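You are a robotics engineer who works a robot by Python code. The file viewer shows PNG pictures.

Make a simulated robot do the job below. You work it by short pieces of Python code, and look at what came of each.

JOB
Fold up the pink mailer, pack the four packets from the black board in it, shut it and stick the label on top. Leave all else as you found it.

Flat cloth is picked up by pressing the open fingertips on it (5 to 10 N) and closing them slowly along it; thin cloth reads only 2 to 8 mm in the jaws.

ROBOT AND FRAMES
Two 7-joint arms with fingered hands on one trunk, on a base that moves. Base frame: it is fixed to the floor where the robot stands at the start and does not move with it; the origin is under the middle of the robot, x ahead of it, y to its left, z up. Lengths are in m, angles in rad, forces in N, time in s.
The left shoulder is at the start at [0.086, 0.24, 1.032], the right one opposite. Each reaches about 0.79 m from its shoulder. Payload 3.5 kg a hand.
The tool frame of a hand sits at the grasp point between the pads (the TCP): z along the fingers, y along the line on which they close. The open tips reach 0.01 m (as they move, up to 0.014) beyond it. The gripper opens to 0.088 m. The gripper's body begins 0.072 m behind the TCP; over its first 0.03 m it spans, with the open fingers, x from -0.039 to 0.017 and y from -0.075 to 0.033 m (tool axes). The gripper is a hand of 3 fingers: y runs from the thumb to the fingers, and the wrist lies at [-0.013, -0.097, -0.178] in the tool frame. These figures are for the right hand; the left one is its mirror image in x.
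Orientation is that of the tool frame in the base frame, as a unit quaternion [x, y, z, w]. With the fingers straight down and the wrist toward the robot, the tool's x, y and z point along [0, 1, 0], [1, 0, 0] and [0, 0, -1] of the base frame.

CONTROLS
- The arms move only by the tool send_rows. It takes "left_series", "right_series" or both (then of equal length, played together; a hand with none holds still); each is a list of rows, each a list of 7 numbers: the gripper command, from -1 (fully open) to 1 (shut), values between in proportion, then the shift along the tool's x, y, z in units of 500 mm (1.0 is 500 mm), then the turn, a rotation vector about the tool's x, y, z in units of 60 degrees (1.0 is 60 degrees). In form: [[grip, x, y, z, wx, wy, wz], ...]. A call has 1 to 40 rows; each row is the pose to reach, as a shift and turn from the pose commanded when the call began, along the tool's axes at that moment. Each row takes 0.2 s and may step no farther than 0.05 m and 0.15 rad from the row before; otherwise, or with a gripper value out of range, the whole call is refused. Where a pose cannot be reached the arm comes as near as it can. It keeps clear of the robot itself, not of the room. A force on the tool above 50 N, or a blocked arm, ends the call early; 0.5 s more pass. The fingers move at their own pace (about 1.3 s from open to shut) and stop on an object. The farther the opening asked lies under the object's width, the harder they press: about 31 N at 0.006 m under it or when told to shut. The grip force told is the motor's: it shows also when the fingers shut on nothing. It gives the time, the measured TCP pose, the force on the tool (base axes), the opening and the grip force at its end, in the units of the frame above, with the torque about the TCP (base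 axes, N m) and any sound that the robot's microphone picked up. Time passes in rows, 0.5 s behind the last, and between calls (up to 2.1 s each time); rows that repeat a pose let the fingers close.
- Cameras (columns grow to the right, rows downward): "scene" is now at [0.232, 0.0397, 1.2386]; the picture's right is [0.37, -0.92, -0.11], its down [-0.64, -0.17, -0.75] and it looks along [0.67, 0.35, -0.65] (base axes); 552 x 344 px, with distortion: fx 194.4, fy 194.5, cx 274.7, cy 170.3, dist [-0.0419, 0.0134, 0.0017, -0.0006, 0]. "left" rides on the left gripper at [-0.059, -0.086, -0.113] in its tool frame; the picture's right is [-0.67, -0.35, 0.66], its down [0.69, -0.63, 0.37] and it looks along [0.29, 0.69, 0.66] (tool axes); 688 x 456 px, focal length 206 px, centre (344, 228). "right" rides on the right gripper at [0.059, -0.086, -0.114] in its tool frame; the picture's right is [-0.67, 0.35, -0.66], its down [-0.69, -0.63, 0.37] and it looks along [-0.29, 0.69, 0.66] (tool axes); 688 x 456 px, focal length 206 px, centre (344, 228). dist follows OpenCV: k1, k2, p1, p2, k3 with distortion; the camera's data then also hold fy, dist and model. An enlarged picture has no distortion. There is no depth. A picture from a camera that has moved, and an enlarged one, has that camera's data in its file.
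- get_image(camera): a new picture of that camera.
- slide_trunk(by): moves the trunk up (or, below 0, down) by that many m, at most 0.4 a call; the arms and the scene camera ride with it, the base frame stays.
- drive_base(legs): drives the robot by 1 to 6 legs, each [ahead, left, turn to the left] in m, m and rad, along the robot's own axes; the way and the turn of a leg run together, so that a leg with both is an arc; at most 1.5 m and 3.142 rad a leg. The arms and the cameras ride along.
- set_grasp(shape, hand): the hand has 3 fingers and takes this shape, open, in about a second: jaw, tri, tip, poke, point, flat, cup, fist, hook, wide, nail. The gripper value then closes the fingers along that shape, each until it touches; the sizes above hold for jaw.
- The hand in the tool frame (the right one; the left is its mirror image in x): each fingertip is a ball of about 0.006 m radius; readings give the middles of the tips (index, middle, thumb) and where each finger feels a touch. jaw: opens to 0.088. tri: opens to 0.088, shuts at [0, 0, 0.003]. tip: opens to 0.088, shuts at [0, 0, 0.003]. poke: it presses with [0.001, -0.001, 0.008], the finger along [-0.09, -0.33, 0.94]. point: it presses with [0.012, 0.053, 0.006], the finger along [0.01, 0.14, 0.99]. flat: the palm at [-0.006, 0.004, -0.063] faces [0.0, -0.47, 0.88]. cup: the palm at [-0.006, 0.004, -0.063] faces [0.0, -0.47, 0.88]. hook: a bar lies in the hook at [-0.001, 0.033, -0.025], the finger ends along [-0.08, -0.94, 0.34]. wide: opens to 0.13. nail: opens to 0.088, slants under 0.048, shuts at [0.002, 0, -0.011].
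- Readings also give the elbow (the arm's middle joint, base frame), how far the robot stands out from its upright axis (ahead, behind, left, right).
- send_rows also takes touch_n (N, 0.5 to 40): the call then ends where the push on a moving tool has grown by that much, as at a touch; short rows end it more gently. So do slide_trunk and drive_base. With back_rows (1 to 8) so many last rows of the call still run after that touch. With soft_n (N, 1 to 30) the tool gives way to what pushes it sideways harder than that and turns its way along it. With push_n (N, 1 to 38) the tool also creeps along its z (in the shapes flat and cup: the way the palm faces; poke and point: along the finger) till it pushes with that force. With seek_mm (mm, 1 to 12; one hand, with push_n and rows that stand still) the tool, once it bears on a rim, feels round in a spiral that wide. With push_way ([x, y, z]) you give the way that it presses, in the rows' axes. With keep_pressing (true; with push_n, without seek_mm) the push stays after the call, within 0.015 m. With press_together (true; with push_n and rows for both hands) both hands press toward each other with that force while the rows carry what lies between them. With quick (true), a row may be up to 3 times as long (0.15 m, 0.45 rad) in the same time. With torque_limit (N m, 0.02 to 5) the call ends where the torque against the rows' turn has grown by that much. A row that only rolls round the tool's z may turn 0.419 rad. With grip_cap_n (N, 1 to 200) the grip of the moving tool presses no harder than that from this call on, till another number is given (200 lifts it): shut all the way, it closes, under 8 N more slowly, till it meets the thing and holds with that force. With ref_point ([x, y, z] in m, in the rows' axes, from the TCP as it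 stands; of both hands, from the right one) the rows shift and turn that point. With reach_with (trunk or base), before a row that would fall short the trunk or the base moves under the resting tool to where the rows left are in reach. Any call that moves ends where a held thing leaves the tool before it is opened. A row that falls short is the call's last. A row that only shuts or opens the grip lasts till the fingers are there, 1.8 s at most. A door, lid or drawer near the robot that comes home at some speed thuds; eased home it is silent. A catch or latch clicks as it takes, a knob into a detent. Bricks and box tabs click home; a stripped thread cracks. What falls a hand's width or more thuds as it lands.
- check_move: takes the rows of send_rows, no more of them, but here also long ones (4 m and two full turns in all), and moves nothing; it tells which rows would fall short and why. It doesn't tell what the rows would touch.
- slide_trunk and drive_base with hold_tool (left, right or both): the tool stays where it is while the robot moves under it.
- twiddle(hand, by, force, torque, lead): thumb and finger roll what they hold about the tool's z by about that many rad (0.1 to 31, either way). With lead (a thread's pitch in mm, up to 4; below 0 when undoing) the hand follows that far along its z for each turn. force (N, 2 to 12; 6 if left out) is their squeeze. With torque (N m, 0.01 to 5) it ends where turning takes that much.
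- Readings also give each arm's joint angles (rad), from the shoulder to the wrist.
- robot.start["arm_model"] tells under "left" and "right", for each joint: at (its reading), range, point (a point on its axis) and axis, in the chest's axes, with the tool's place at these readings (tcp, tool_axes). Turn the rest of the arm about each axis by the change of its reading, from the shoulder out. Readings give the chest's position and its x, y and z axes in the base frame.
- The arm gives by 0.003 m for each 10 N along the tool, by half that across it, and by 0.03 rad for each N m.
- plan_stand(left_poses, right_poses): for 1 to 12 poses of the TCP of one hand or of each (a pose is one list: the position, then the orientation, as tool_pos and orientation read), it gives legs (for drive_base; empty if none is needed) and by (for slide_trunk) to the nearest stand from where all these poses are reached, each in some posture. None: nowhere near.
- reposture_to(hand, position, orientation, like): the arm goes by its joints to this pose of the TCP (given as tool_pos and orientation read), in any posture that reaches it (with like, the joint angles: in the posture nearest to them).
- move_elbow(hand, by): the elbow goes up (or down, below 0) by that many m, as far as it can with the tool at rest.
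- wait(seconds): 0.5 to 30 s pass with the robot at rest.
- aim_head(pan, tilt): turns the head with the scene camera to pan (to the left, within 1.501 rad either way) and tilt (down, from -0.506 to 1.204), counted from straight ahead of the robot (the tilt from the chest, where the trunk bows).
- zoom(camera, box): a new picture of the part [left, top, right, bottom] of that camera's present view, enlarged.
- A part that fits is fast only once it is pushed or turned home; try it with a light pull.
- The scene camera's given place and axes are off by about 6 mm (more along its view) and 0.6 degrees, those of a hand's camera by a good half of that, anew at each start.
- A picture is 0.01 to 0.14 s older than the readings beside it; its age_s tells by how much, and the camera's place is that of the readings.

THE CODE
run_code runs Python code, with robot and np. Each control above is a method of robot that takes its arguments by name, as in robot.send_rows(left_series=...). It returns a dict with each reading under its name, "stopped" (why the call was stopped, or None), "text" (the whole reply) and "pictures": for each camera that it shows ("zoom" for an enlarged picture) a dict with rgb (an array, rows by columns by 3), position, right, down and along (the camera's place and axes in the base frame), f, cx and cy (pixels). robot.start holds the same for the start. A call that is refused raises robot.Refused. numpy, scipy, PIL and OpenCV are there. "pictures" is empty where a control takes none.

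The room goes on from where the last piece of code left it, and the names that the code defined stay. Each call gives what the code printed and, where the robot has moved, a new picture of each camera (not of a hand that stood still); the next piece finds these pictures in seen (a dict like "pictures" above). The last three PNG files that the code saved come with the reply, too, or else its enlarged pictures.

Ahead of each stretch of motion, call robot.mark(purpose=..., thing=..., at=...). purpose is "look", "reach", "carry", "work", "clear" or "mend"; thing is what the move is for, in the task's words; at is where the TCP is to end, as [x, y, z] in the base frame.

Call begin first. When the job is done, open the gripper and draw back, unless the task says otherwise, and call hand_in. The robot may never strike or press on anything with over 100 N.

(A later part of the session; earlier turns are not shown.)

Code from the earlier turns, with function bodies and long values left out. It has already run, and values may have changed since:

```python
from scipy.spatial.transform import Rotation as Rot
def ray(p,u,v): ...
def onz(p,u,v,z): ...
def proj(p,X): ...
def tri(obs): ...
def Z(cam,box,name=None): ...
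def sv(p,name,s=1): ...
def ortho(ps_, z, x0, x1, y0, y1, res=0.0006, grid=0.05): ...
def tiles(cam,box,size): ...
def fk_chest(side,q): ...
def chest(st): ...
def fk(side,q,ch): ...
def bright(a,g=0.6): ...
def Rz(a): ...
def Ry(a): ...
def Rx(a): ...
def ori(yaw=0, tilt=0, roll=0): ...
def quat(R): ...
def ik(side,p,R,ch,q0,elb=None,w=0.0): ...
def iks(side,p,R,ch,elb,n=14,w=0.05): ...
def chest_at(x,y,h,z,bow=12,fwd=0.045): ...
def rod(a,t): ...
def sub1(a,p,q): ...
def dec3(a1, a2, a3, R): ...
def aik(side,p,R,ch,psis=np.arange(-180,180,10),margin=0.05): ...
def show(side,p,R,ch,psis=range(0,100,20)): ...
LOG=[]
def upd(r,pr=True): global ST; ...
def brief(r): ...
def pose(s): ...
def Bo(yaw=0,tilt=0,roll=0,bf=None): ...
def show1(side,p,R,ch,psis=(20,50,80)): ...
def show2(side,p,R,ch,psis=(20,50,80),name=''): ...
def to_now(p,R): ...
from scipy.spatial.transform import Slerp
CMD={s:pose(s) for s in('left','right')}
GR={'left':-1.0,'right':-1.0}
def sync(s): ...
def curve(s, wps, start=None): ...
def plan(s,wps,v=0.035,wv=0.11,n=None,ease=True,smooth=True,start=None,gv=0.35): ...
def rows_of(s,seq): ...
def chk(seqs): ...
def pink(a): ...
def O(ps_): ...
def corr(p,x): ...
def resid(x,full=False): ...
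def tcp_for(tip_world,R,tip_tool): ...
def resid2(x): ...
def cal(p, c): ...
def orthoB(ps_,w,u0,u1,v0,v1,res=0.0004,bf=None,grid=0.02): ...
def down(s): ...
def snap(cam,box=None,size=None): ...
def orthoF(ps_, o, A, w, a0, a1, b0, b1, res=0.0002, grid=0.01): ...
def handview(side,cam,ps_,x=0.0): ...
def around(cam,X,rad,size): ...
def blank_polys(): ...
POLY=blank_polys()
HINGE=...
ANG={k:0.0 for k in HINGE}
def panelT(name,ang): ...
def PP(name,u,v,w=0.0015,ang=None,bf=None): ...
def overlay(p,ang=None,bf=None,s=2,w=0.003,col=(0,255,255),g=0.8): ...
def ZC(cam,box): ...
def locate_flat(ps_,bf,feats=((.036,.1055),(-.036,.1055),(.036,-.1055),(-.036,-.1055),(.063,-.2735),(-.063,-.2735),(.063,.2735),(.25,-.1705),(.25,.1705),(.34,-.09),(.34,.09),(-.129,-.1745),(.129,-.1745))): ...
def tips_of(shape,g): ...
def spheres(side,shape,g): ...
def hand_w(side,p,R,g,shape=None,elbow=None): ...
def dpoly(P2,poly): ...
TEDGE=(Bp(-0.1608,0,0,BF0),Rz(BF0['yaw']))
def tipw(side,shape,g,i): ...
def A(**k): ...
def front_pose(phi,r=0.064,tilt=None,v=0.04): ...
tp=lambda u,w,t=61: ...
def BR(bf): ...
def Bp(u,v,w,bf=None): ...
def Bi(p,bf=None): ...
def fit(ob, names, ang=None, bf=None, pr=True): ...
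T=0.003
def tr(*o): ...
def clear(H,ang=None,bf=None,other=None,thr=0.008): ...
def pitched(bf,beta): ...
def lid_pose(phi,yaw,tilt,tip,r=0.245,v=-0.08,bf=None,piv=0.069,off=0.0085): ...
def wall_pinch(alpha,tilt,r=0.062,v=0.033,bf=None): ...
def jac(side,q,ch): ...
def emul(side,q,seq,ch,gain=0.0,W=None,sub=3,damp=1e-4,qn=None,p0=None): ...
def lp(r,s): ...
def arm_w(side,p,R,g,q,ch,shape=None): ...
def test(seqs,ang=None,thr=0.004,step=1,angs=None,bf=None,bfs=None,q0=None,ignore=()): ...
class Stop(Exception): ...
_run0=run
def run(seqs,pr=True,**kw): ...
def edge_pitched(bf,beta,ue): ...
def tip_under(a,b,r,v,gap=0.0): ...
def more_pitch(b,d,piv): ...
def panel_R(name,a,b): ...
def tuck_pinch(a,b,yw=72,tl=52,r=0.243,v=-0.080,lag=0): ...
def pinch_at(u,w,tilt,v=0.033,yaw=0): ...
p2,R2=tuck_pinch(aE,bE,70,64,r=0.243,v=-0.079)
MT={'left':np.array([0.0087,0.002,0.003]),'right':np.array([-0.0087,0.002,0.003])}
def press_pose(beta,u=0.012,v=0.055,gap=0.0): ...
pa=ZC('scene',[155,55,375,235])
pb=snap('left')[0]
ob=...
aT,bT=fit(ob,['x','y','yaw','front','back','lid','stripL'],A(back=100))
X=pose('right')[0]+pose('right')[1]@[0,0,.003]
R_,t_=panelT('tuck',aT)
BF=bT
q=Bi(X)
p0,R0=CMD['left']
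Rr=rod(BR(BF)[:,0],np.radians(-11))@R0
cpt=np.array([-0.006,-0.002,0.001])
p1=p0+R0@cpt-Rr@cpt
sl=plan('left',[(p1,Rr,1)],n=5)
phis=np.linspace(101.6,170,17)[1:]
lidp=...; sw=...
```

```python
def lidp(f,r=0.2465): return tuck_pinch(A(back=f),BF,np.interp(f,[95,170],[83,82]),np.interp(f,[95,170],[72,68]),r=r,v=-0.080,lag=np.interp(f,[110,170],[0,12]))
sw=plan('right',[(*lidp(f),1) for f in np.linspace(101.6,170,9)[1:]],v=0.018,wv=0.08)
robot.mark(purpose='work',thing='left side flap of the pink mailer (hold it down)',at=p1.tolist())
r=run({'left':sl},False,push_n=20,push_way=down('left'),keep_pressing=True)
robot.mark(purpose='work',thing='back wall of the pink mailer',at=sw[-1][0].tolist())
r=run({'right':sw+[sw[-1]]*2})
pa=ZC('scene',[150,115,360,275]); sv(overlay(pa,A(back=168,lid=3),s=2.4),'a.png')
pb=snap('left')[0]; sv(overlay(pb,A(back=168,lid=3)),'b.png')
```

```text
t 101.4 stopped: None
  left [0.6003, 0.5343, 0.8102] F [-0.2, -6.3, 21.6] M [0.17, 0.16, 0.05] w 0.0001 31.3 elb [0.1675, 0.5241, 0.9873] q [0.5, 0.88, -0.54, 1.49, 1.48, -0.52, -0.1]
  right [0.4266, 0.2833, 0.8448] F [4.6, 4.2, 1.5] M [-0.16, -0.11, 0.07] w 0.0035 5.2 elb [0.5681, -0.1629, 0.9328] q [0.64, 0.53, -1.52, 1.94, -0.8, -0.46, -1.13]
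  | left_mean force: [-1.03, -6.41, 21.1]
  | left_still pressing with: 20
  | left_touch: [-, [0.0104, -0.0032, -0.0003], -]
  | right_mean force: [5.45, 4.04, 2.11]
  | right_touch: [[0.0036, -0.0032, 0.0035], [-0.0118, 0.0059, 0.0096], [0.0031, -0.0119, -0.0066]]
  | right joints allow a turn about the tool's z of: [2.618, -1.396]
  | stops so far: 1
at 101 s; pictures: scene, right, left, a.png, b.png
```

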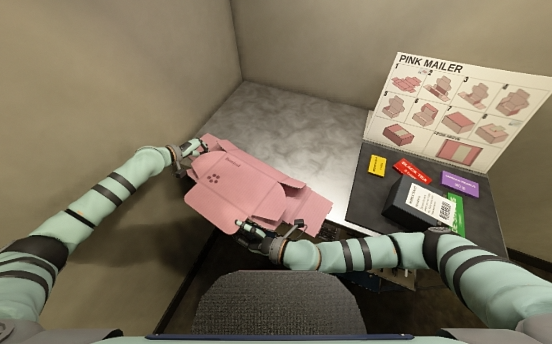

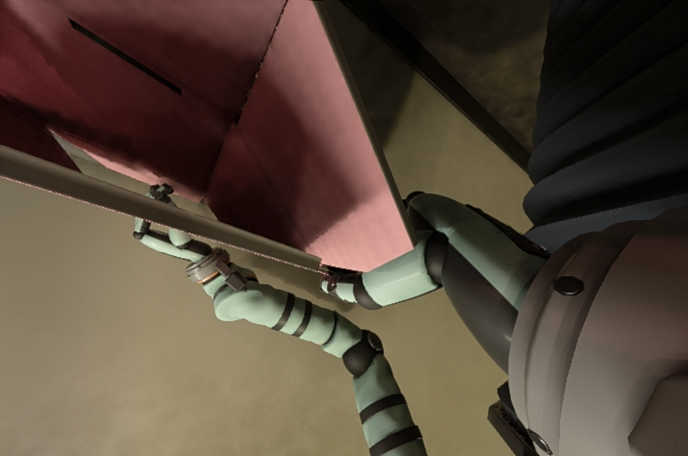

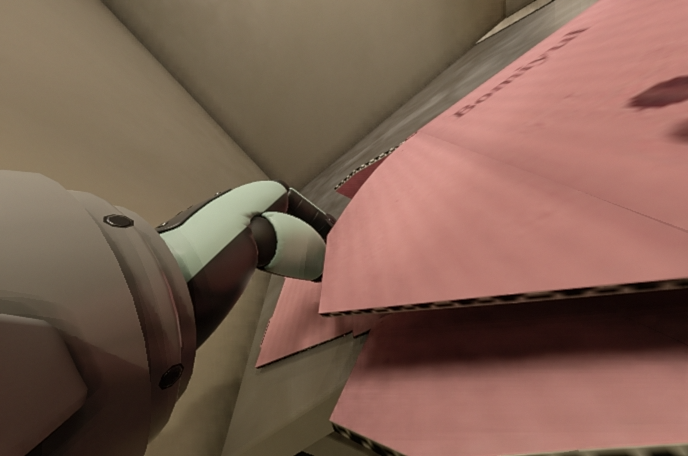

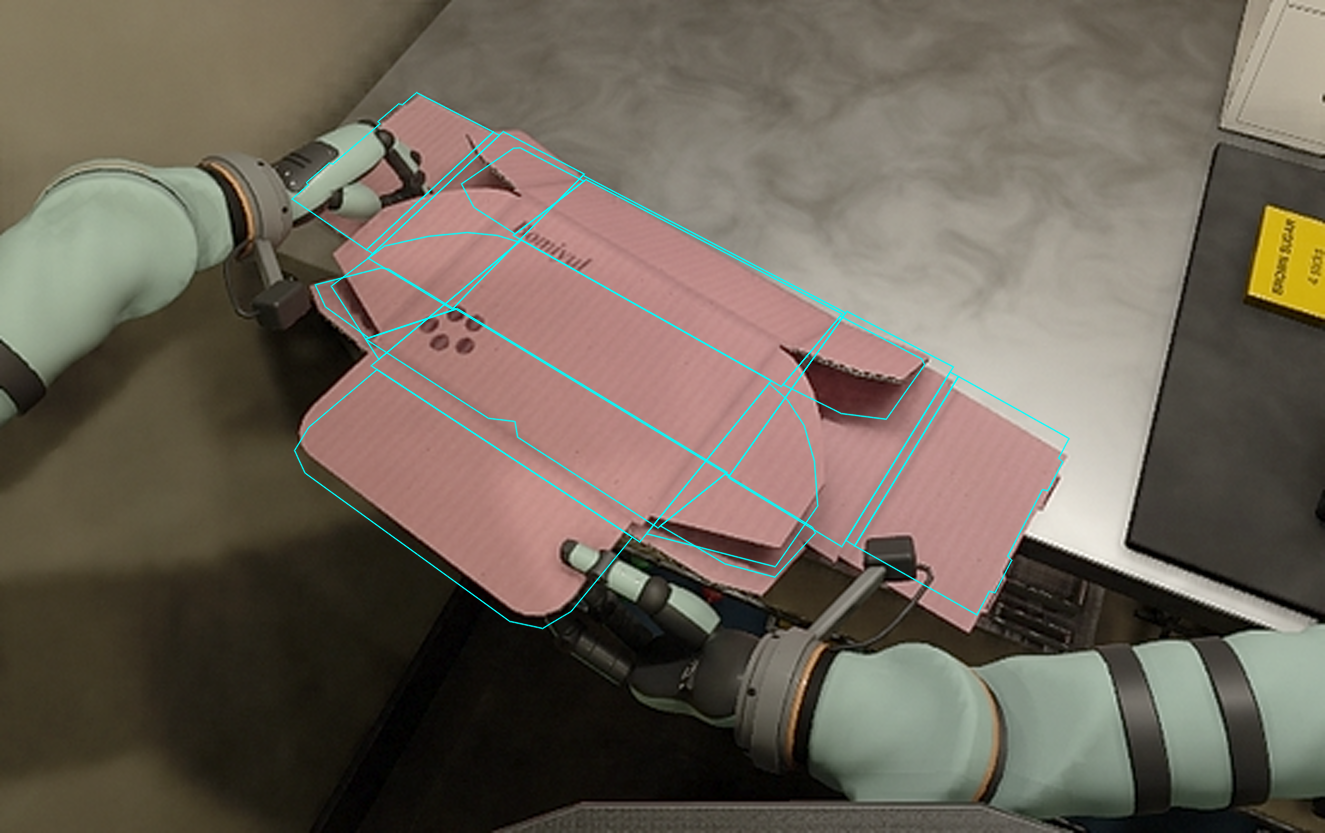

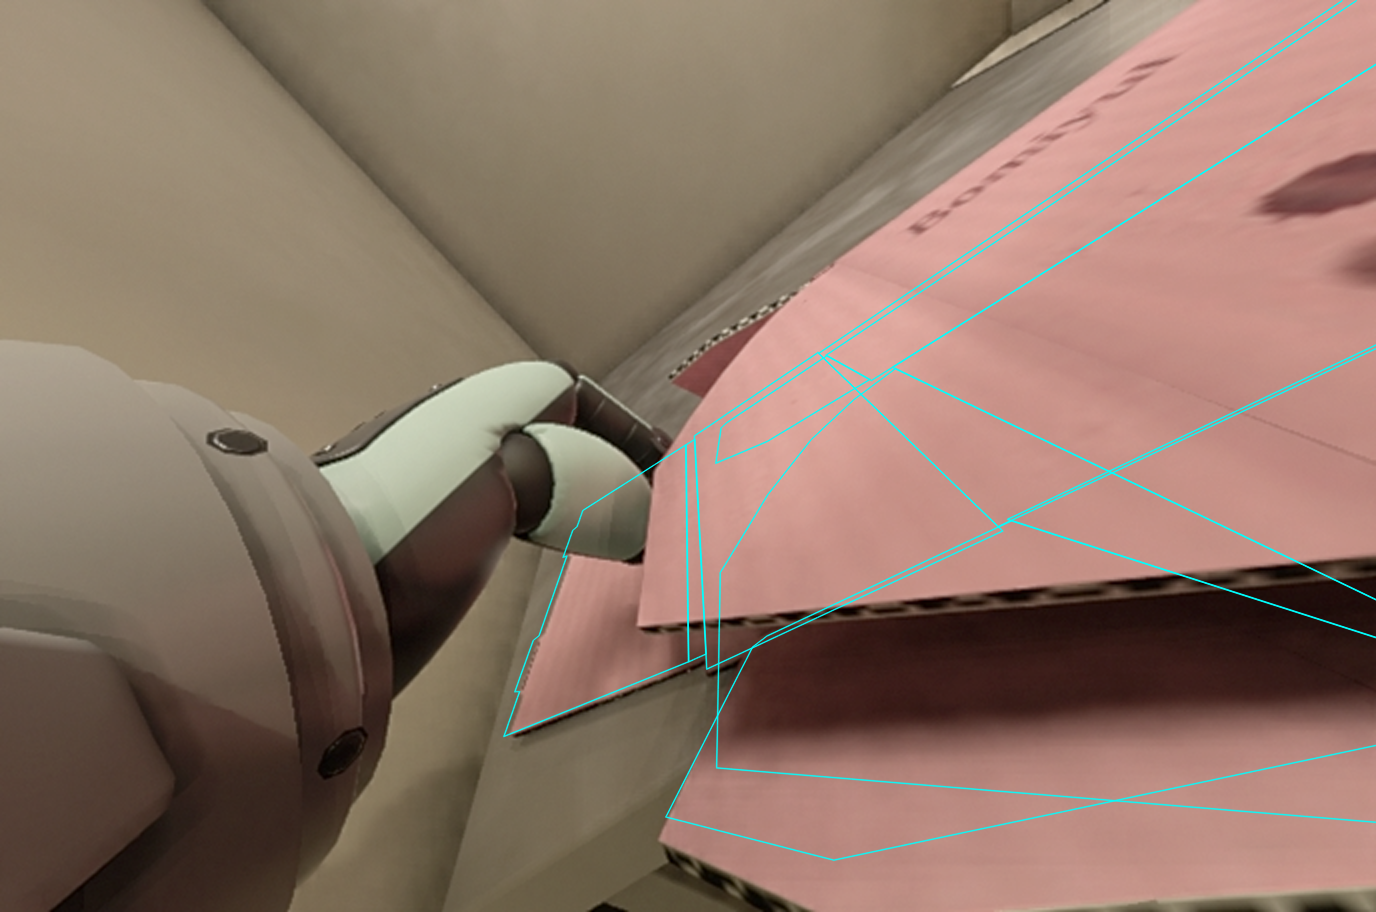

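```python
pc=snap('right')[0]
ob=[(pa,2.4,'inR',.0635,-.2735,T,1067,456),(pa,2.4,'inR',-.0635,-.2735,T,970,631),(pa,2.4,'inL',.0635,.2735,T,418,94),(pa,2.4,'outR',-.0705,-.191,T,833,560),
(pa,2.4,'lid',.1465,-.102,0,780,346),(pa,2.4,'lid',.1465,.102,0,519,194),(pa,2.4,'earBR',.129,-.1745,0,905,380),(pa,2.4,'earBL',.129,.1745,0,468,135),(pa,2.4,'dustR',.25,-.1705,0,780,548),(pa,2.4,'dustL',.25,.1705,0,334,255),(pa,2.4,'lid',.28,-.102,0,642,524),(pa,2.4,'lid',.28,.102,0,366,344),
(pb,2,'inL',-.0635,.2735,T,513,733),(pb,2,'dustL',.25,.1705,0,638,625),(pb,2,'earBL',.129,.1745,0,669,376),(pb,2,'earFL',-.129,.1745,T,662,840)]
aT,bT=fit(ob,['x','y','yaw','pitch','z','front','back','lid','tuck','earBL','earBR','dustL'],A(back=135,lid=45))
sv(overlay(pa,aT,bT,s=2.4,w=0),'a.png'); sv(overlay(pc,aT,bT,g=0.6),'b.png')
X=pose('right')[0]+pose('right')[1]@[0,0,.003]; R_,t_=panelT('tuck',aT); print('right pinch on tuck',(Bi(X,bT)-t_)@R_)
```

```text
{'front': 37.3, 'back': 141.6, 'lid': 38.7, 'tuck': 0.0, 'earBL': -9.8, 'earBR': -9.0, 'dustL': -1.5} {'c': array([0.601, 0.349, 0.801]), 'yaw': np.float64(-5.858), 'pitch': np.float64(-0.4267)} res mm [1.  1.3 1.2 0.7 1.1 3.7 1.7 0.3 0.1 0.8 0.1 5.7 3.8 0.5 0.3 0.3]
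right pinch on tuck [ 0.321 -0.08   0.004]
at 101 s; pictures: a.png, b.png
```

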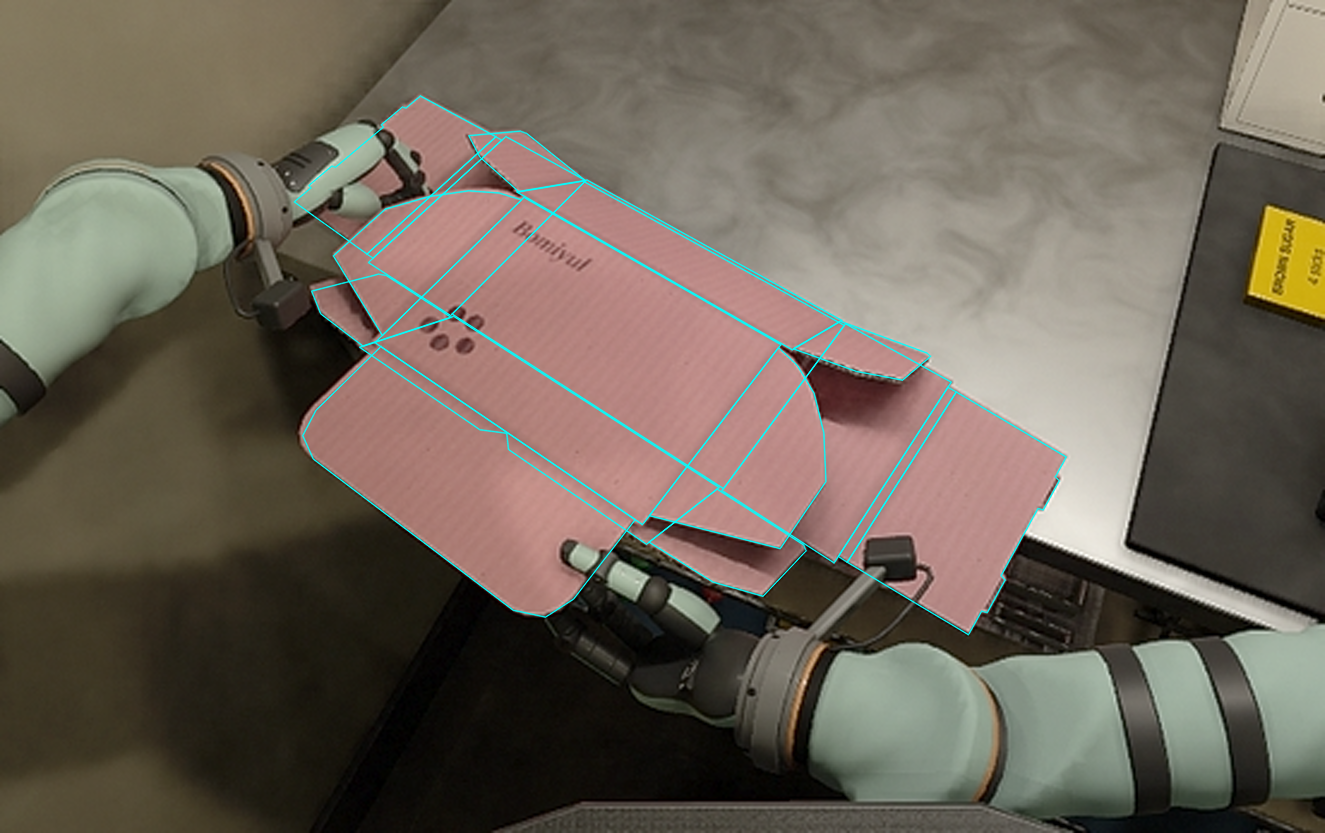

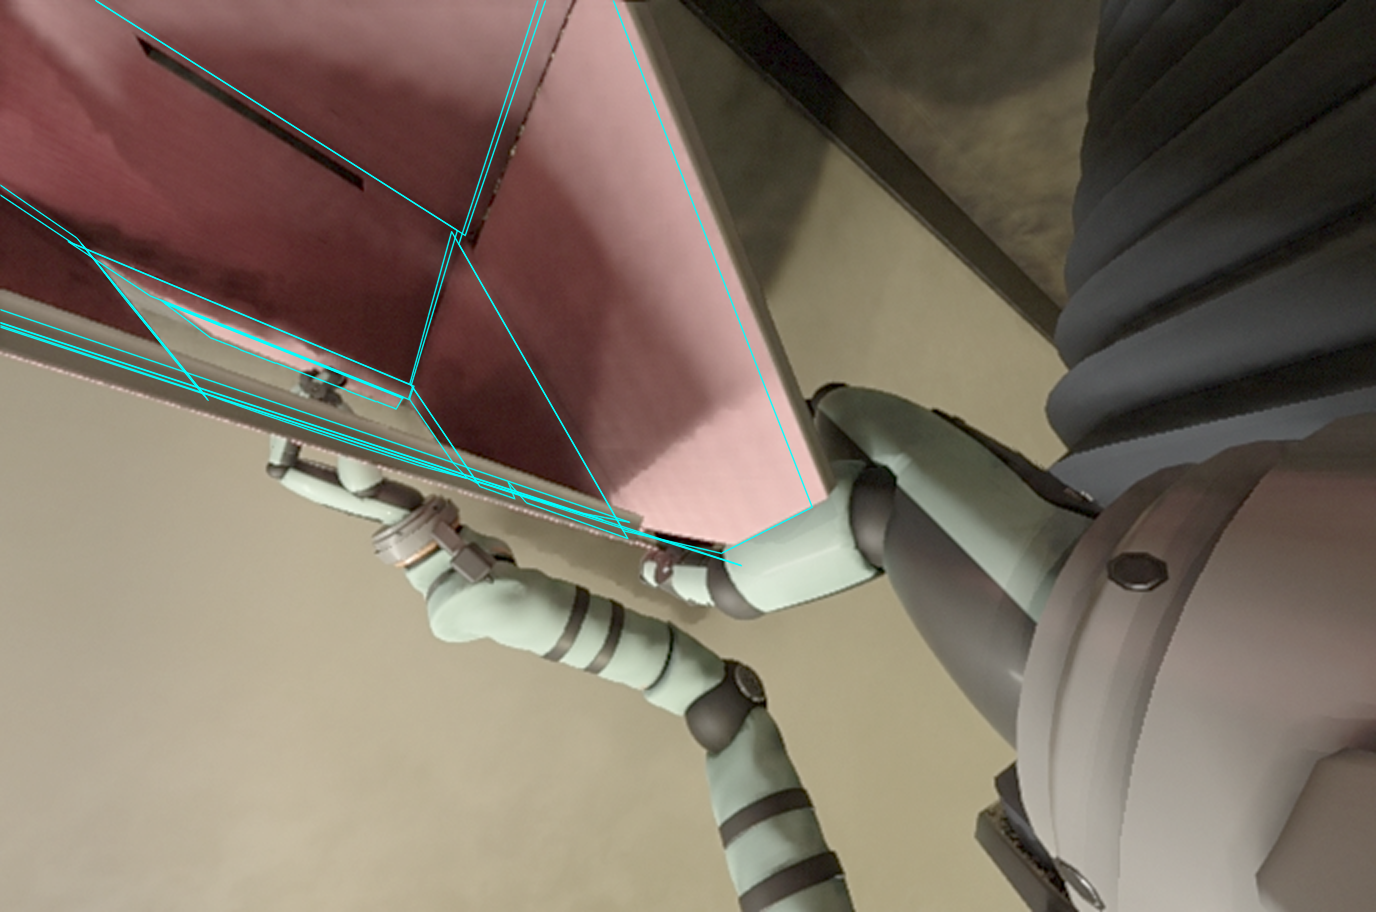

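```python
BF={'c':np.array([0.602,0.349,0.8]),'yaw':-5.7}
def lidq(fb,fl,r=0.252): return tuck_pinch(A(back=fb,lid=fl),BF,83,np.interp(fb+fl,[90,180],[74,68]),r=r,v=-0.080,lag=np.interp(fb+fl,[110,180],[0,20]))
wp=[(*lidq(142,25),1),(*lidq(142,12),1),(*lidq(141,0,0.253),1)]
s1=plan('right',wp,v=0.015,wv=0.08)
s2=plan('right',[(*lidq(f,0,0.2525),1) for f in(130,115,100,88)],v=0.02,wv=0.09,start=s1[-1][:2])
test({'right':s1+s2},A(back=90),thr=0.008,ignore=('tuck','lid','dust'))
robot.mark(purpose='work',thing='back wall of the pink mailer',at=s2[-1][0].tolist())
r=run({'right':s1+[s1[-1]]*2})
r=run({'right':s2+[s2[-1]]*2})
pa=ZC('scene',[155,55,375,235]); sv(overlay(pa,A(back=84,lid=6),s=2.4),'a.png')
```

```text
near: {'r:forearm-dispenser': (8, 3)}
  right n 24 end q [ 0.92  0.99 -0.99  1.9   0.04  0.42 -0.61] elbow [ 0.65 -0.23  1.07] limit margin 0.24 j 4 max dq 0.09 elb zmin 0.93
t 103.9 stopped: None
  left [0.6001, 0.5347, 0.8103] F [-0.7, -4.5, 20.2] M [0.15, 0.1, 0.03] w 0.0001 30.7 elb [0.1675, 0.5241, 0.9873] q [0.5, 0.88, -0.54, 1.49, 1.48, -0.52, -0.1]
  right [0.4662, 0.2783, 0.9622] F [1.5, 1.2, -2.1] M [-0.04, -0.02, 0.03] w 0.0026 5.2 elb [0.6229, -0.1727, 0.987] q [0.82, 0.7, -1.37, 2.26, -0.29, -0.47, -0.97]
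  | left_mean force: [-1.38, -5.23, 21.13]
  | left_still pressing with: 20
  | left_touch: [[-0.0017, 0.0, -0.0015], [0.01, -0.0035, -0.0003], -]
  | right_mean force: [1.91, 1.52, -0.99]
  | right_touch: [[0.0037, 0.0, 0.004], [-0.0113, 0.0027, 0.0063], [0.0024, -0.007, -0.0019]]
  | right joints allow a turn about the tool's z of: [3.142, -4.189]
  | stops so far: 1
t 108.0 stopped: None
  left [0.6002, 0.535, 0.8102] F [-0.6, -2.6, 18.6] M [0.19, 0.12, 0.02] w 0.0001 31.1 elb [0.1661, 0.5274, 0.9884] q [0.5, 0.88, -0.54, 1.49, 1.48, -0.52, -0.1]
  right [0.6696, 0.2594, 1.0548] F [-0.2, -0.1, 0.0] M [0.0, 0.01, 0.01] w 0.0001 4.7 elb [0.6542, -0.2236, 1.0629] q [0.92, 0.99, -0.98, 1.91, 0.03, 0.41, -0.61]
  | left_mean force: [-0.47, -3.35, 19.97]
  | left_still pressing with: 20
  | left_touch: [-, [0.01, -0.0038, 0.0003], -]
  | right_mean force: [-0.16, 0.59, -0.96]
  | right_touch: [[0.0036, -0.0005, 0.0041], [-0.0095, -0.0012, 0.0033], [-0.0001, -0.0047, 0.0022]]
  | right joints allow a turn about the tool's z of: [2.443, -2.967]
  | stops so far: 1
at 108 s; pictures: scene, right, a.png
```

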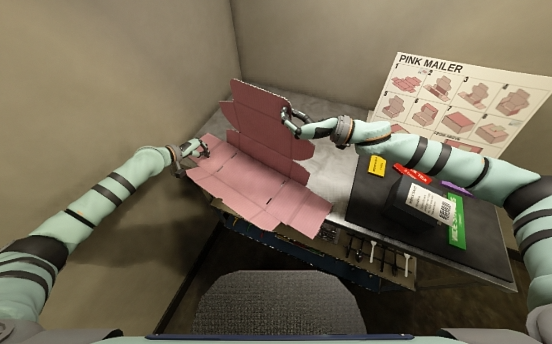

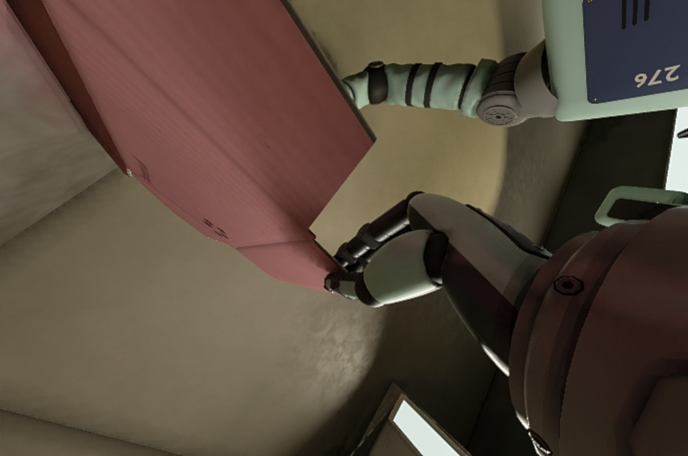

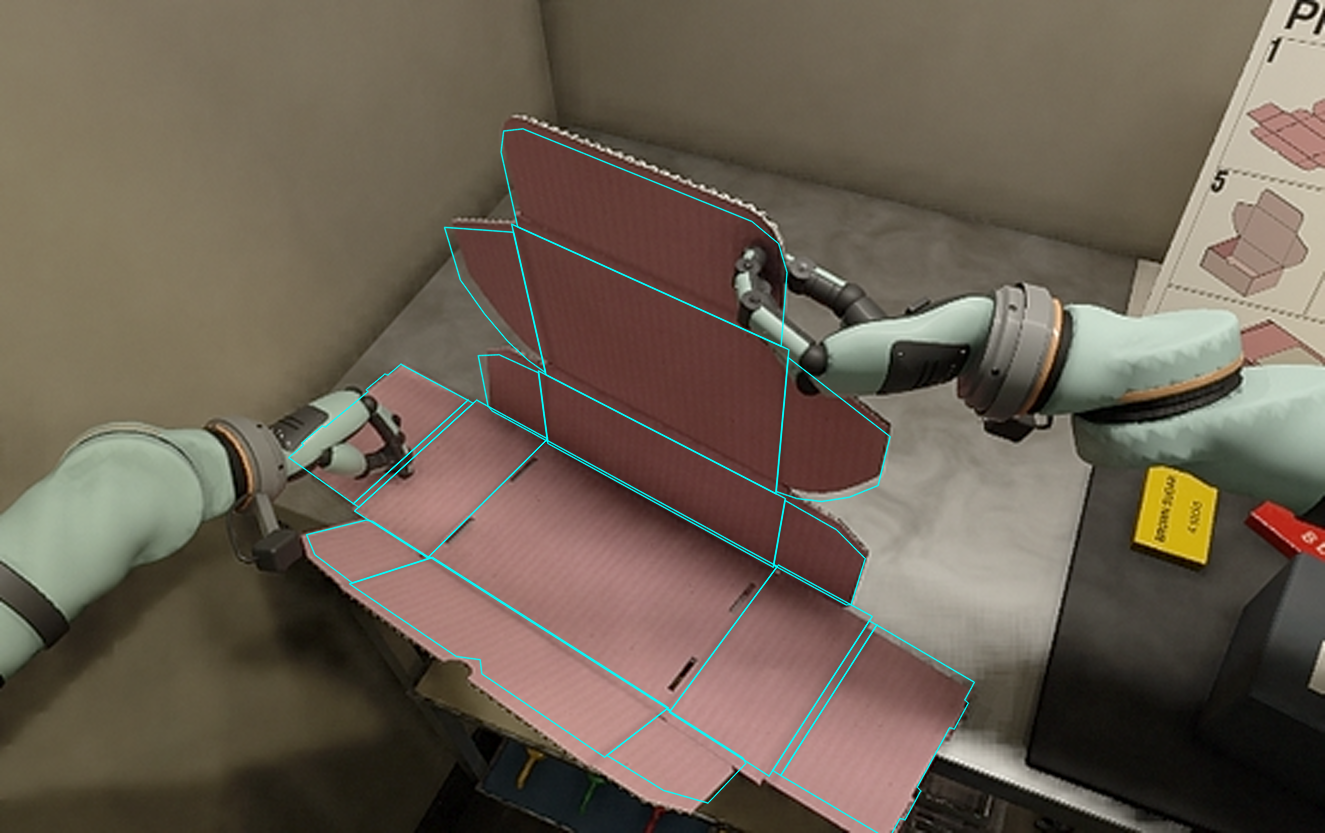

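```python
p0,R0=CMD['right']
robot.mark(purpose='clear',thing='lid of the pink mailer',at=(p0+R0@[0,0,-0.03]).tolist())
r=run({'right':[(p0,R0,-1)]*2},grip_cap_n=200)
pa=ZC('scene',[155,55,375,235]); sv(pa,'a.png',2.4)
pb=snap('left')[0]; sv(pb,'b.png',2)
```

```text
t 110.1 stopped: None
  left [0.6006, 0.5349, 0.8099] F [0.0, -2.7, 19.2] M [0.19, 0.12, 0.02] w 0.0001 30.9 elb [0.1628, 0.5253, 0.9893] q [0.5, 0.88, -0.54, 1.49, 1.48, -0.52, -0.1]
  right [0.6697, 0.2594, 1.0548] F [0.0, -1.0, -0.1] M [0.02, -0.04, -0.01] w 0.0878 0.0 elb [0.6542, -0.2236, 1.0629] q [0.92, 0.99, -0.98, 1.91, 0.03, 0.41, -0.61]
  | left_mean force: [0.08, -3.26, 19.77]
  | left_still pressing with: 20
  | left_touch: [-, [0.0101, -0.0034, 0.0], -]
  | right_mean force: [0.14, -0.13, 0.01]
  | right joints allow a turn about the tool's z of: [2.443, -2.967]
  | stops so far: 1
at 110 s; pictures: scene, right, a.png, b.png
```

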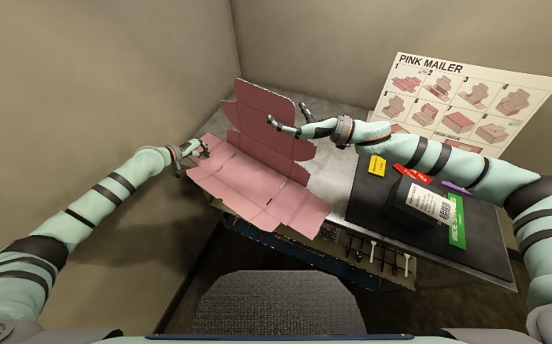

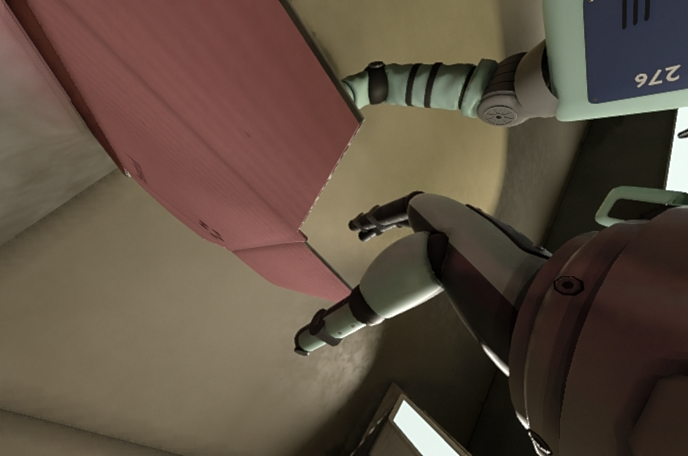

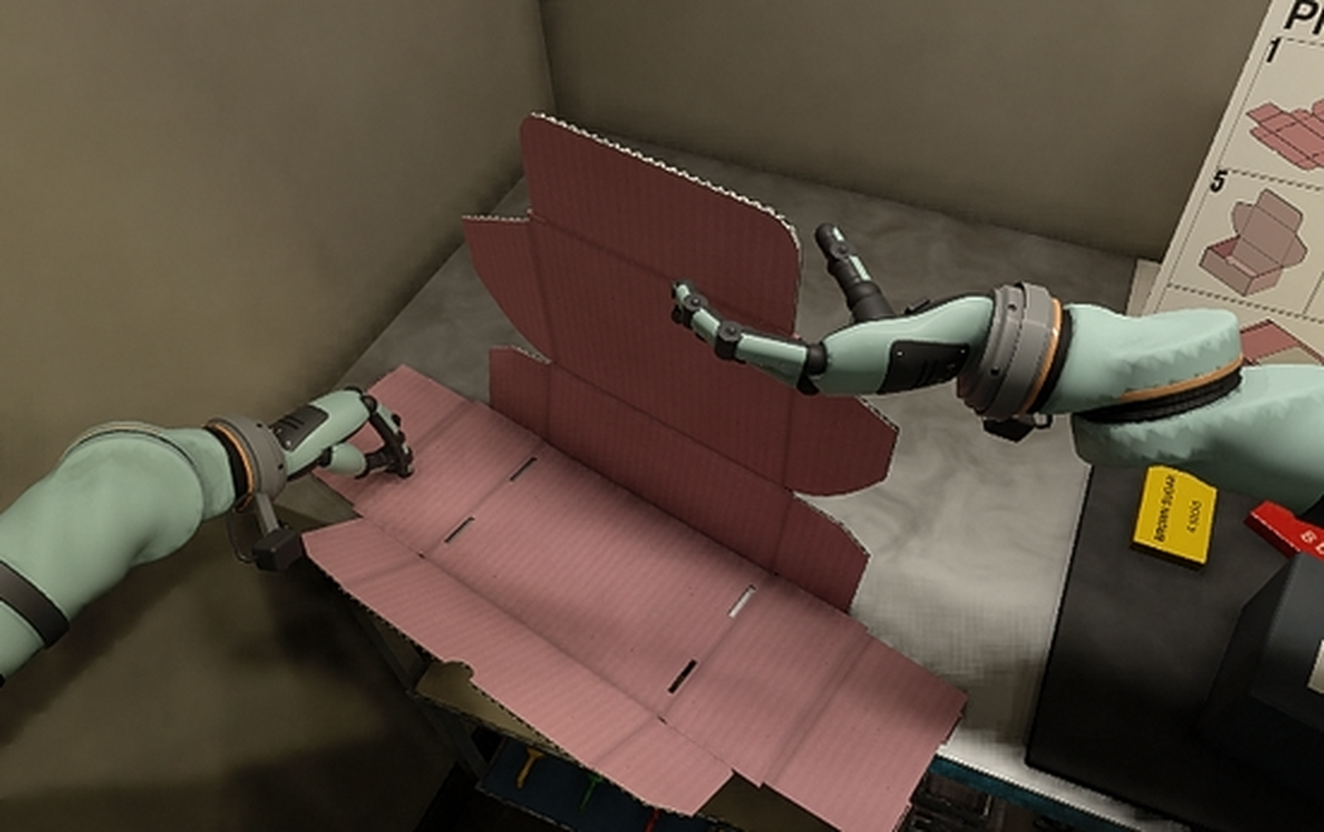

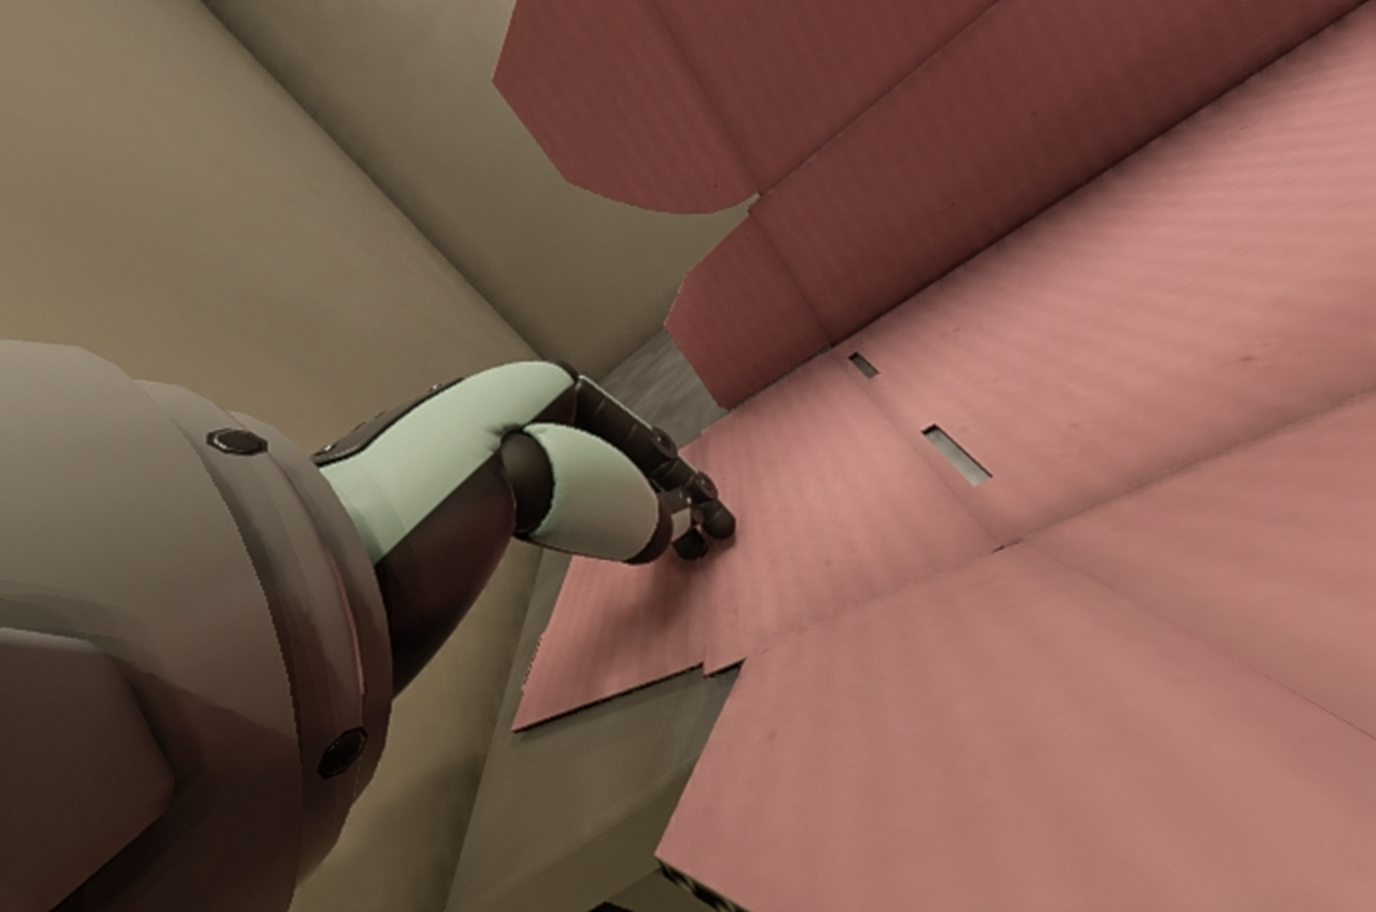

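```python
ob=[(pa,2.4,'inL',.0635,.2735,T,402,365),(pa,2.4,'inR',.0635,-.2735,T,967,693),(pa,2.4,'outR',-.0705,-.191,T,760,786),(pa,2.4,'base',.036,.1055,T,524,469),(pa,2.4,'base',-.036,.1055,T,459,529),(pa,2.4,'base',-.036,-.1055,T,683,676),(pa,2.4,'base',.036,-.1055,T,742,601),
(pa,2.4,'dustL',.25,.1705,T,463,217),(pa,2.4,'dustR',.25,-.1705,T,896,429),(pa,2.4,'earFL',-.129,.1745,T,303,535),(pa,2.4,'earFR',-.129,-.1745,T,694,813),(pa,2.4,'earBL',.129,.1745,T,490,349),(pa,2.4,'earBR',.129,-.1745,T,868,551),(pa,2.4,'lid',.1465,-.102,T,785,488),(pa,2.4,'lid',.28,.102,T,527,213),
(pb,2,'inL',-.0635,.2735,T,511,730),(pb,2,'outL',-.0705,.191,T,703,675),(pb,2,'base',-.036,.1055,T,957,456),(pb,2,'base',.036,.1055,T,863,365),(pb,2,'earFL',-.129,.1745,T,655,854),(pb,2,'dustL',.205,.1705,T,565,179),(pb,2,'dustL',.25,.1705,T,493,80),(pb,2,'lid',.1465,.102,T,762,194),(pb,2,'earBL',.129,.1745,T,665,323)]
aT,bT=fit(ob,['x','y','yaw','front','back','lid','earBL','earBR','stripL'],A(back=82,lid=3))
BF=bT;ANG.update(aT); print(Bi(TEDGE[0]+TEDGE[1]@[0,0.2,0]),Bi(TEDGE[0]),Bi(TEDGE[0]+TEDGE[1]@[0,-0.2,0]))
```

```text
{'front': 35.3, 'back': 75.8, 'lid': 11.1, 'earBL': -4.0, 'earBR': -8.0, 'stripL': 0.8} {'c': array([0.598, 0.35 , 0.8  ]), 'yaw': np.float64(-6.9607)} res mm [1.2 1.2 1.4 1.3 2.7 1.3 1.  0.7 1.4 0.6 0.2 0.3 2.6 4.  2.4 1.3 0.4 3.  1.1 0.4 2.3 1.5 1.2 1.7]
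[-0.083  0.163  0.   ] [-0.04  -0.033  0.   ] [ 0.002 -0.228  0.   ]
at 110 s; pictures: none, as the robot has not moved
```

```python
sync('left');sync('right');GR['right']=-1
RHL=Bo(-22,3); PHL=tcp_for(Bp(0.036,0.05,0.009),RHL,MT['left'])
p0,R0=CMD['left']
sl=plan('left',[(p0+[0.003,-0.005,0.035],R0,1),(PHL+[-0.012,0.05,0.05],Bo(-15,10),1),(PHL+[0,0,0.007],RHL,1)],v=0.028)
gR=-0.1; tTR=np.array([0,-0.0303,0.0027])
def frontR(phi,r=0.064,v=-0.065,off=0.0078):
    a=np.radians(phi);X=Bp(-0.069-r*np.cos(a)-off*np.sin(a),v,0.0015+r*np.sin(a)-off*np.cos(a))
    R=Bo(np.interp(phi,[30,140],[52,55]),np.interp(phi,[30,90,140],[52,42,30]));return tcp_for(X,R,tTR),R
p0,R0=CMD['right']; vv=BR(BF)[:,1];uu=BR(BF)[:,0]
Rm=Rot.from_matrix(R0); pf,Rf=frontR(22)
Rmid=Slerp([0,1],Rot.from_matrix([R0,Rf]))([0.1,0.55,0.95]).as_matrix()
sr=plan('right',[(p0-vv*0.045,Rmid[0],-0.9),(Bp(-0.04,-0.16,0.19),Rmid[1],-0.5),(pf-uu*0.035-vv*0.03+[0,0,0.045],Rmid[2],gR),(pf-uu*0.022-vv*0.015,Rf,gR),(pf,Rf,gR)])
Q=test({'left':sl,'right':sr},thr=0.008)
phis=np.linspace(22,142,21)[1:]; sf=[(*frontR(f),gR) for f in phis]
Q2=test({'right':sf,'left':[(PHL,RHL,1)]*20},angs=[A(front=max(f,35)) for f in phis],thr=0.008,q0={s:Q[s][-1] for s in Q},ignore=('2-base','2-table'))
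chk({'left':sl,'right':sr})
```

```text
near: {'l:thumb2-outL': (6, 0), 'l:wrist-wall': (16, 0), 'l:forearm-wall': (3, 3), 'l:index2-base': (8, 9), 'l:middle2-base': (7, 9), 'l:thumb2-base': (7, 9)}
  left n 10 end q [ 0.85  0.74 -0.84  1.56  1.46 -1.02  0.03] elbow [0.27 0.51 1.01] limit margin 0.85 j 4 max dq 0.12 elb zmin 0.99
  right n 20 end q [-0.58 -0.4  -0.75  1.72 -0.    0.19 -0.78] elbow [ 0.18 -0.09  0.93] limit margin 0.0 j 2 max dq 0.13 elb zmin 0.88
near: {'r:thumb2-front': (-1, 1), 'r:thumb1-front': (7, 1), 'l:thumb1-front': (3, 19), 'l:thumb2-front': (5, 19)}
  right n 20 end q [-0.02 -0.4  -0.51  1.9  -0.18 -0.9   0.2 ] elbow [ 0.3  -0.04  0.89] limit margin 0.0 j 2 max dq 0.13 elb zmin 0.89
  left n 20 end q [ 0.84  0.72 -0.85  1.52  1.46 -1.01 -0.01] elbow [0.27 0.51 1.01] limit margin 0.99 j 4 max dq 0.0 elb zmin 1.01
check: 20 every row is in reach
left fingertips at the last pose, as now bent (base frame): [[0.626, 0.386, 0.81], [0.633, 0.398, 0.813], [0.64, 0.385, 0.813]]
right fingertips at the last pose, as now bent (base frame): [[0.491, 0.34, 0.881], [0.502, 0.331, 0.881], [0.45, 0.292, 0.803]]
at 110 s; pictures: scene
```

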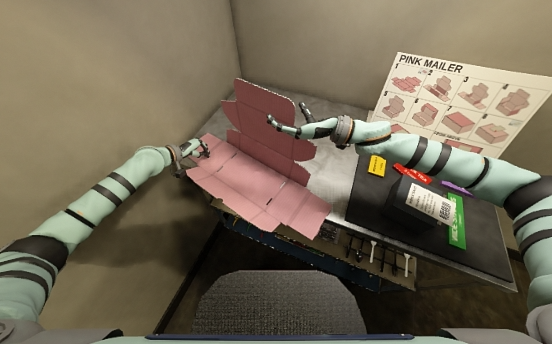

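```python
import inspect
p=snap('scene')
```

```text
at 110 s; pictures: none, as the robot has not moved
```

```python
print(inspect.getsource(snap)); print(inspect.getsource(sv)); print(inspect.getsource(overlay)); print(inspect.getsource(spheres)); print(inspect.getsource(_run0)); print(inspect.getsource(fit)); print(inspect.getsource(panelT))
print(POLY); print(HINGE); print(ANG,BF)
p=snap('scene'); sv(p['rgb'],'s.png',2)
p2=snap('scene',[20,20,420,300]); sv(p2['rgb'],'s2.png',1)
p3=snap('right'); sv(p3['rgb'],'r.png',1)
```

```text
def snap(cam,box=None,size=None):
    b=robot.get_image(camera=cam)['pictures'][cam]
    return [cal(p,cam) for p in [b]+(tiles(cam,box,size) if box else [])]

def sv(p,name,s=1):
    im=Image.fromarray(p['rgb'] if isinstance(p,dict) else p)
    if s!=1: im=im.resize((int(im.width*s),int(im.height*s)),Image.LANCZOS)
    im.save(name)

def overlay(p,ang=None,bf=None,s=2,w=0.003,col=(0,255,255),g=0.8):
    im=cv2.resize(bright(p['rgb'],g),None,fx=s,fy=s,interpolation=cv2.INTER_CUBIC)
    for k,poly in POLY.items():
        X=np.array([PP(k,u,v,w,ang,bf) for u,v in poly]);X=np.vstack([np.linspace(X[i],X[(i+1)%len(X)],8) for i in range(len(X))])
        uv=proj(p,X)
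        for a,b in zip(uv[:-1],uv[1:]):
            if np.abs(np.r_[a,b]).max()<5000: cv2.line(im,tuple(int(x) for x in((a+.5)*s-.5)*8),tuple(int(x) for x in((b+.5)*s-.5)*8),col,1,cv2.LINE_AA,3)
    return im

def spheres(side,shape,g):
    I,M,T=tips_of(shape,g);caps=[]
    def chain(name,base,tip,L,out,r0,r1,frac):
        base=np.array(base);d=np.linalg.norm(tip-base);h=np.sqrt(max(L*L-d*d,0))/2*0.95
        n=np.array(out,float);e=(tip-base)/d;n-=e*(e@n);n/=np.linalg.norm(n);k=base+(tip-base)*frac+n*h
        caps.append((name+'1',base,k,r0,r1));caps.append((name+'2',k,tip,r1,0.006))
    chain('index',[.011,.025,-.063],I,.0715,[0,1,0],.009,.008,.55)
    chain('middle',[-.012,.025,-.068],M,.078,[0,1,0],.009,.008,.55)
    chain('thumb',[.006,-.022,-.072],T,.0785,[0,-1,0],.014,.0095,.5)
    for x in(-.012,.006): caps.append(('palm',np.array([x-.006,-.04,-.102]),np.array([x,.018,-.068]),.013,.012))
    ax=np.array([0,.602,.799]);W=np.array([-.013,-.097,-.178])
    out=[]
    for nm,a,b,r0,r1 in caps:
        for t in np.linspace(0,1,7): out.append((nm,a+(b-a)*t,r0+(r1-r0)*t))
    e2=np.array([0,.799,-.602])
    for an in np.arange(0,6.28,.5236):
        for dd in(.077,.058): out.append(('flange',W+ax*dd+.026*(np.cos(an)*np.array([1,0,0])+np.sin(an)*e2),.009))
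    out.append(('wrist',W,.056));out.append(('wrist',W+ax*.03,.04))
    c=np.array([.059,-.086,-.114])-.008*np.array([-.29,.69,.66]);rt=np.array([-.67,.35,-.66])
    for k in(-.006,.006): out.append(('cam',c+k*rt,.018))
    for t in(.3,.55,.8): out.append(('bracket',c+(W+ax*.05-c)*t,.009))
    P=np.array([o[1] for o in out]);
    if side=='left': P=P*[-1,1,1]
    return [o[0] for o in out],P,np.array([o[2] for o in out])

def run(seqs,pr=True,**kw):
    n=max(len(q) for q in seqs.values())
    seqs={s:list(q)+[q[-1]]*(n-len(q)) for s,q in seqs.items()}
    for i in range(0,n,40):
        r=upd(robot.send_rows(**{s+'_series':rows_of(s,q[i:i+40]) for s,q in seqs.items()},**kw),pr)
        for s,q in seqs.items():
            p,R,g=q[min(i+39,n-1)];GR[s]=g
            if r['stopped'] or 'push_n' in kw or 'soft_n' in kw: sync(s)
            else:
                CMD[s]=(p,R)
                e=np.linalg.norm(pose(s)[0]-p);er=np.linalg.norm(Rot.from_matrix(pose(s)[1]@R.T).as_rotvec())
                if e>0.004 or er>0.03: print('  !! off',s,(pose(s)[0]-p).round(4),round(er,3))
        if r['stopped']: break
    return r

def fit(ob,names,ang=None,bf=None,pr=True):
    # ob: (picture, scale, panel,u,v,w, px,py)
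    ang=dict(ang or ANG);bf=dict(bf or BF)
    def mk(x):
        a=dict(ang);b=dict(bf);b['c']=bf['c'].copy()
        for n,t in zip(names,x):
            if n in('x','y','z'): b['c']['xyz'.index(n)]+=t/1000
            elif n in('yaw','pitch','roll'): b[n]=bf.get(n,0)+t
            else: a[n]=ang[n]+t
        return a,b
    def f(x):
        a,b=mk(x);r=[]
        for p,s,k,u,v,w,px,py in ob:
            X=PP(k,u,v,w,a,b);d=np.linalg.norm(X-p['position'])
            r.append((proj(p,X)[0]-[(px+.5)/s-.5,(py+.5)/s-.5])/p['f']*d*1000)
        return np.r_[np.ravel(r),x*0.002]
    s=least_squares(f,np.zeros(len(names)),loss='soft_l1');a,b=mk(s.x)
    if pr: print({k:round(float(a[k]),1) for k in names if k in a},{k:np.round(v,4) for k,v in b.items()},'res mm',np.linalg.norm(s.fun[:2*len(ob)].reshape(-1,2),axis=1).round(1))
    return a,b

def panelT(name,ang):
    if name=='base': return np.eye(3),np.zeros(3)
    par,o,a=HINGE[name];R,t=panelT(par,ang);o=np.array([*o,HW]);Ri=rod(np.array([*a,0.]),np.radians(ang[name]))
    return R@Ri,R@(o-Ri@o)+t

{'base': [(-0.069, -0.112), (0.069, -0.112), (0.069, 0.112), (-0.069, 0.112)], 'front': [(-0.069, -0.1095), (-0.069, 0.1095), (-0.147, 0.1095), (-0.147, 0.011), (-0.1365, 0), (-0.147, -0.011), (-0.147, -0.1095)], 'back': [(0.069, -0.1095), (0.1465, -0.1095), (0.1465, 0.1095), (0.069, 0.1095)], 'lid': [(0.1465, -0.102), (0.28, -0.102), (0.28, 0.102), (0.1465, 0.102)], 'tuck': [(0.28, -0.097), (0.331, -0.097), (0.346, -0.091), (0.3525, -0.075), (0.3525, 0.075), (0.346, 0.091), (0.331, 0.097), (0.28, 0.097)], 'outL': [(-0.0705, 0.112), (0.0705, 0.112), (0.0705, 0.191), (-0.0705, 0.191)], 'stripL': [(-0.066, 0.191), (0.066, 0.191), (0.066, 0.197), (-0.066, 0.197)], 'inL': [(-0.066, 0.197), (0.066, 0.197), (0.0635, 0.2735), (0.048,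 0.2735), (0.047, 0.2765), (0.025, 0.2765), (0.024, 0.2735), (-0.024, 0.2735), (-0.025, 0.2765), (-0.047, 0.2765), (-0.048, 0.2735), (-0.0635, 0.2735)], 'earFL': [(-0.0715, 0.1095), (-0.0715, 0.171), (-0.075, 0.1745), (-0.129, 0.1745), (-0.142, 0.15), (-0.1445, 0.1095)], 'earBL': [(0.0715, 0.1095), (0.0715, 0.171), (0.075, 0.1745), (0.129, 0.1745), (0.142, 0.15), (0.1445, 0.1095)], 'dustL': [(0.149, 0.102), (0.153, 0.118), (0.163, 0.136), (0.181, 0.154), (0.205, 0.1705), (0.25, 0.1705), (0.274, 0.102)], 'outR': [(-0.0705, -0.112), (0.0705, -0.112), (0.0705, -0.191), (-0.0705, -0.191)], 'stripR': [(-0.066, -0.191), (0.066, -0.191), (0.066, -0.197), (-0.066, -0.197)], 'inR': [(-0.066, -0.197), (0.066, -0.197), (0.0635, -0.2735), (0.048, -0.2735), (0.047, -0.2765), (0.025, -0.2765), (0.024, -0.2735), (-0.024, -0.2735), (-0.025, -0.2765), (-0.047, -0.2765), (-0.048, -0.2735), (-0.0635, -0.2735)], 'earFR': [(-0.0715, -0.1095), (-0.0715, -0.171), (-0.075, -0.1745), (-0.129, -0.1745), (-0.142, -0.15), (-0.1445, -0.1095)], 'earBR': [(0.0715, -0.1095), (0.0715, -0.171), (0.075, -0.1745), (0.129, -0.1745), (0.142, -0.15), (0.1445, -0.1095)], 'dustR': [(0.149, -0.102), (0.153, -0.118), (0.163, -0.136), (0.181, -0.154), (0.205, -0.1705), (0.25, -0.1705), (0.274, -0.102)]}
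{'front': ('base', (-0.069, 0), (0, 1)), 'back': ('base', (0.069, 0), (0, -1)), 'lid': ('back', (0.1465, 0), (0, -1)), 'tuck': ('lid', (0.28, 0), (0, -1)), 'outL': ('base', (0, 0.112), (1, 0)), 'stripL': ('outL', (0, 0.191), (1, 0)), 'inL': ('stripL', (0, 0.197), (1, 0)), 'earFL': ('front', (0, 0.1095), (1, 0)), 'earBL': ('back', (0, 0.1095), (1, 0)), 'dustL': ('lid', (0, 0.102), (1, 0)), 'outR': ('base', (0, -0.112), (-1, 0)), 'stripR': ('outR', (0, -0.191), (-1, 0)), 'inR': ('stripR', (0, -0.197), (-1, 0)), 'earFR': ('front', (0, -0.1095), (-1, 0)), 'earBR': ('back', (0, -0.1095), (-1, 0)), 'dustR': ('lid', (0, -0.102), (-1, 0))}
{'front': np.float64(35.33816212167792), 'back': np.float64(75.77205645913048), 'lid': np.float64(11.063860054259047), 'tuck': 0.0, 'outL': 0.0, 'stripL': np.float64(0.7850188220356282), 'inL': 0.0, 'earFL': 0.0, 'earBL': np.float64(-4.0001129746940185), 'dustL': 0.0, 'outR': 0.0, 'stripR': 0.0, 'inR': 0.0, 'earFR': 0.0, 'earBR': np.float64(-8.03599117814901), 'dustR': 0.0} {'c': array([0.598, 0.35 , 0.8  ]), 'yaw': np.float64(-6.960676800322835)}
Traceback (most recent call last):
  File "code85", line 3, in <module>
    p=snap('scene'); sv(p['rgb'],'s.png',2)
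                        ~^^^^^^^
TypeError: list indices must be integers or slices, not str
at 110 s; pictures: none, as the robot has not moved
```

```python
p=snap('scene')[0]; sv(p['rgb'],'s.png',2)
z=ZC('scene',[90,40,390,260]); sv(z,'s2.png',1)
p3=snap('right')[0]; sv(p3['rgb'],'r.png',1.3)
print(z['rgb'].shape)
```

```text
(347, 552, 3)
at 110 s; pictures: s.png, s2.png, r.png
```

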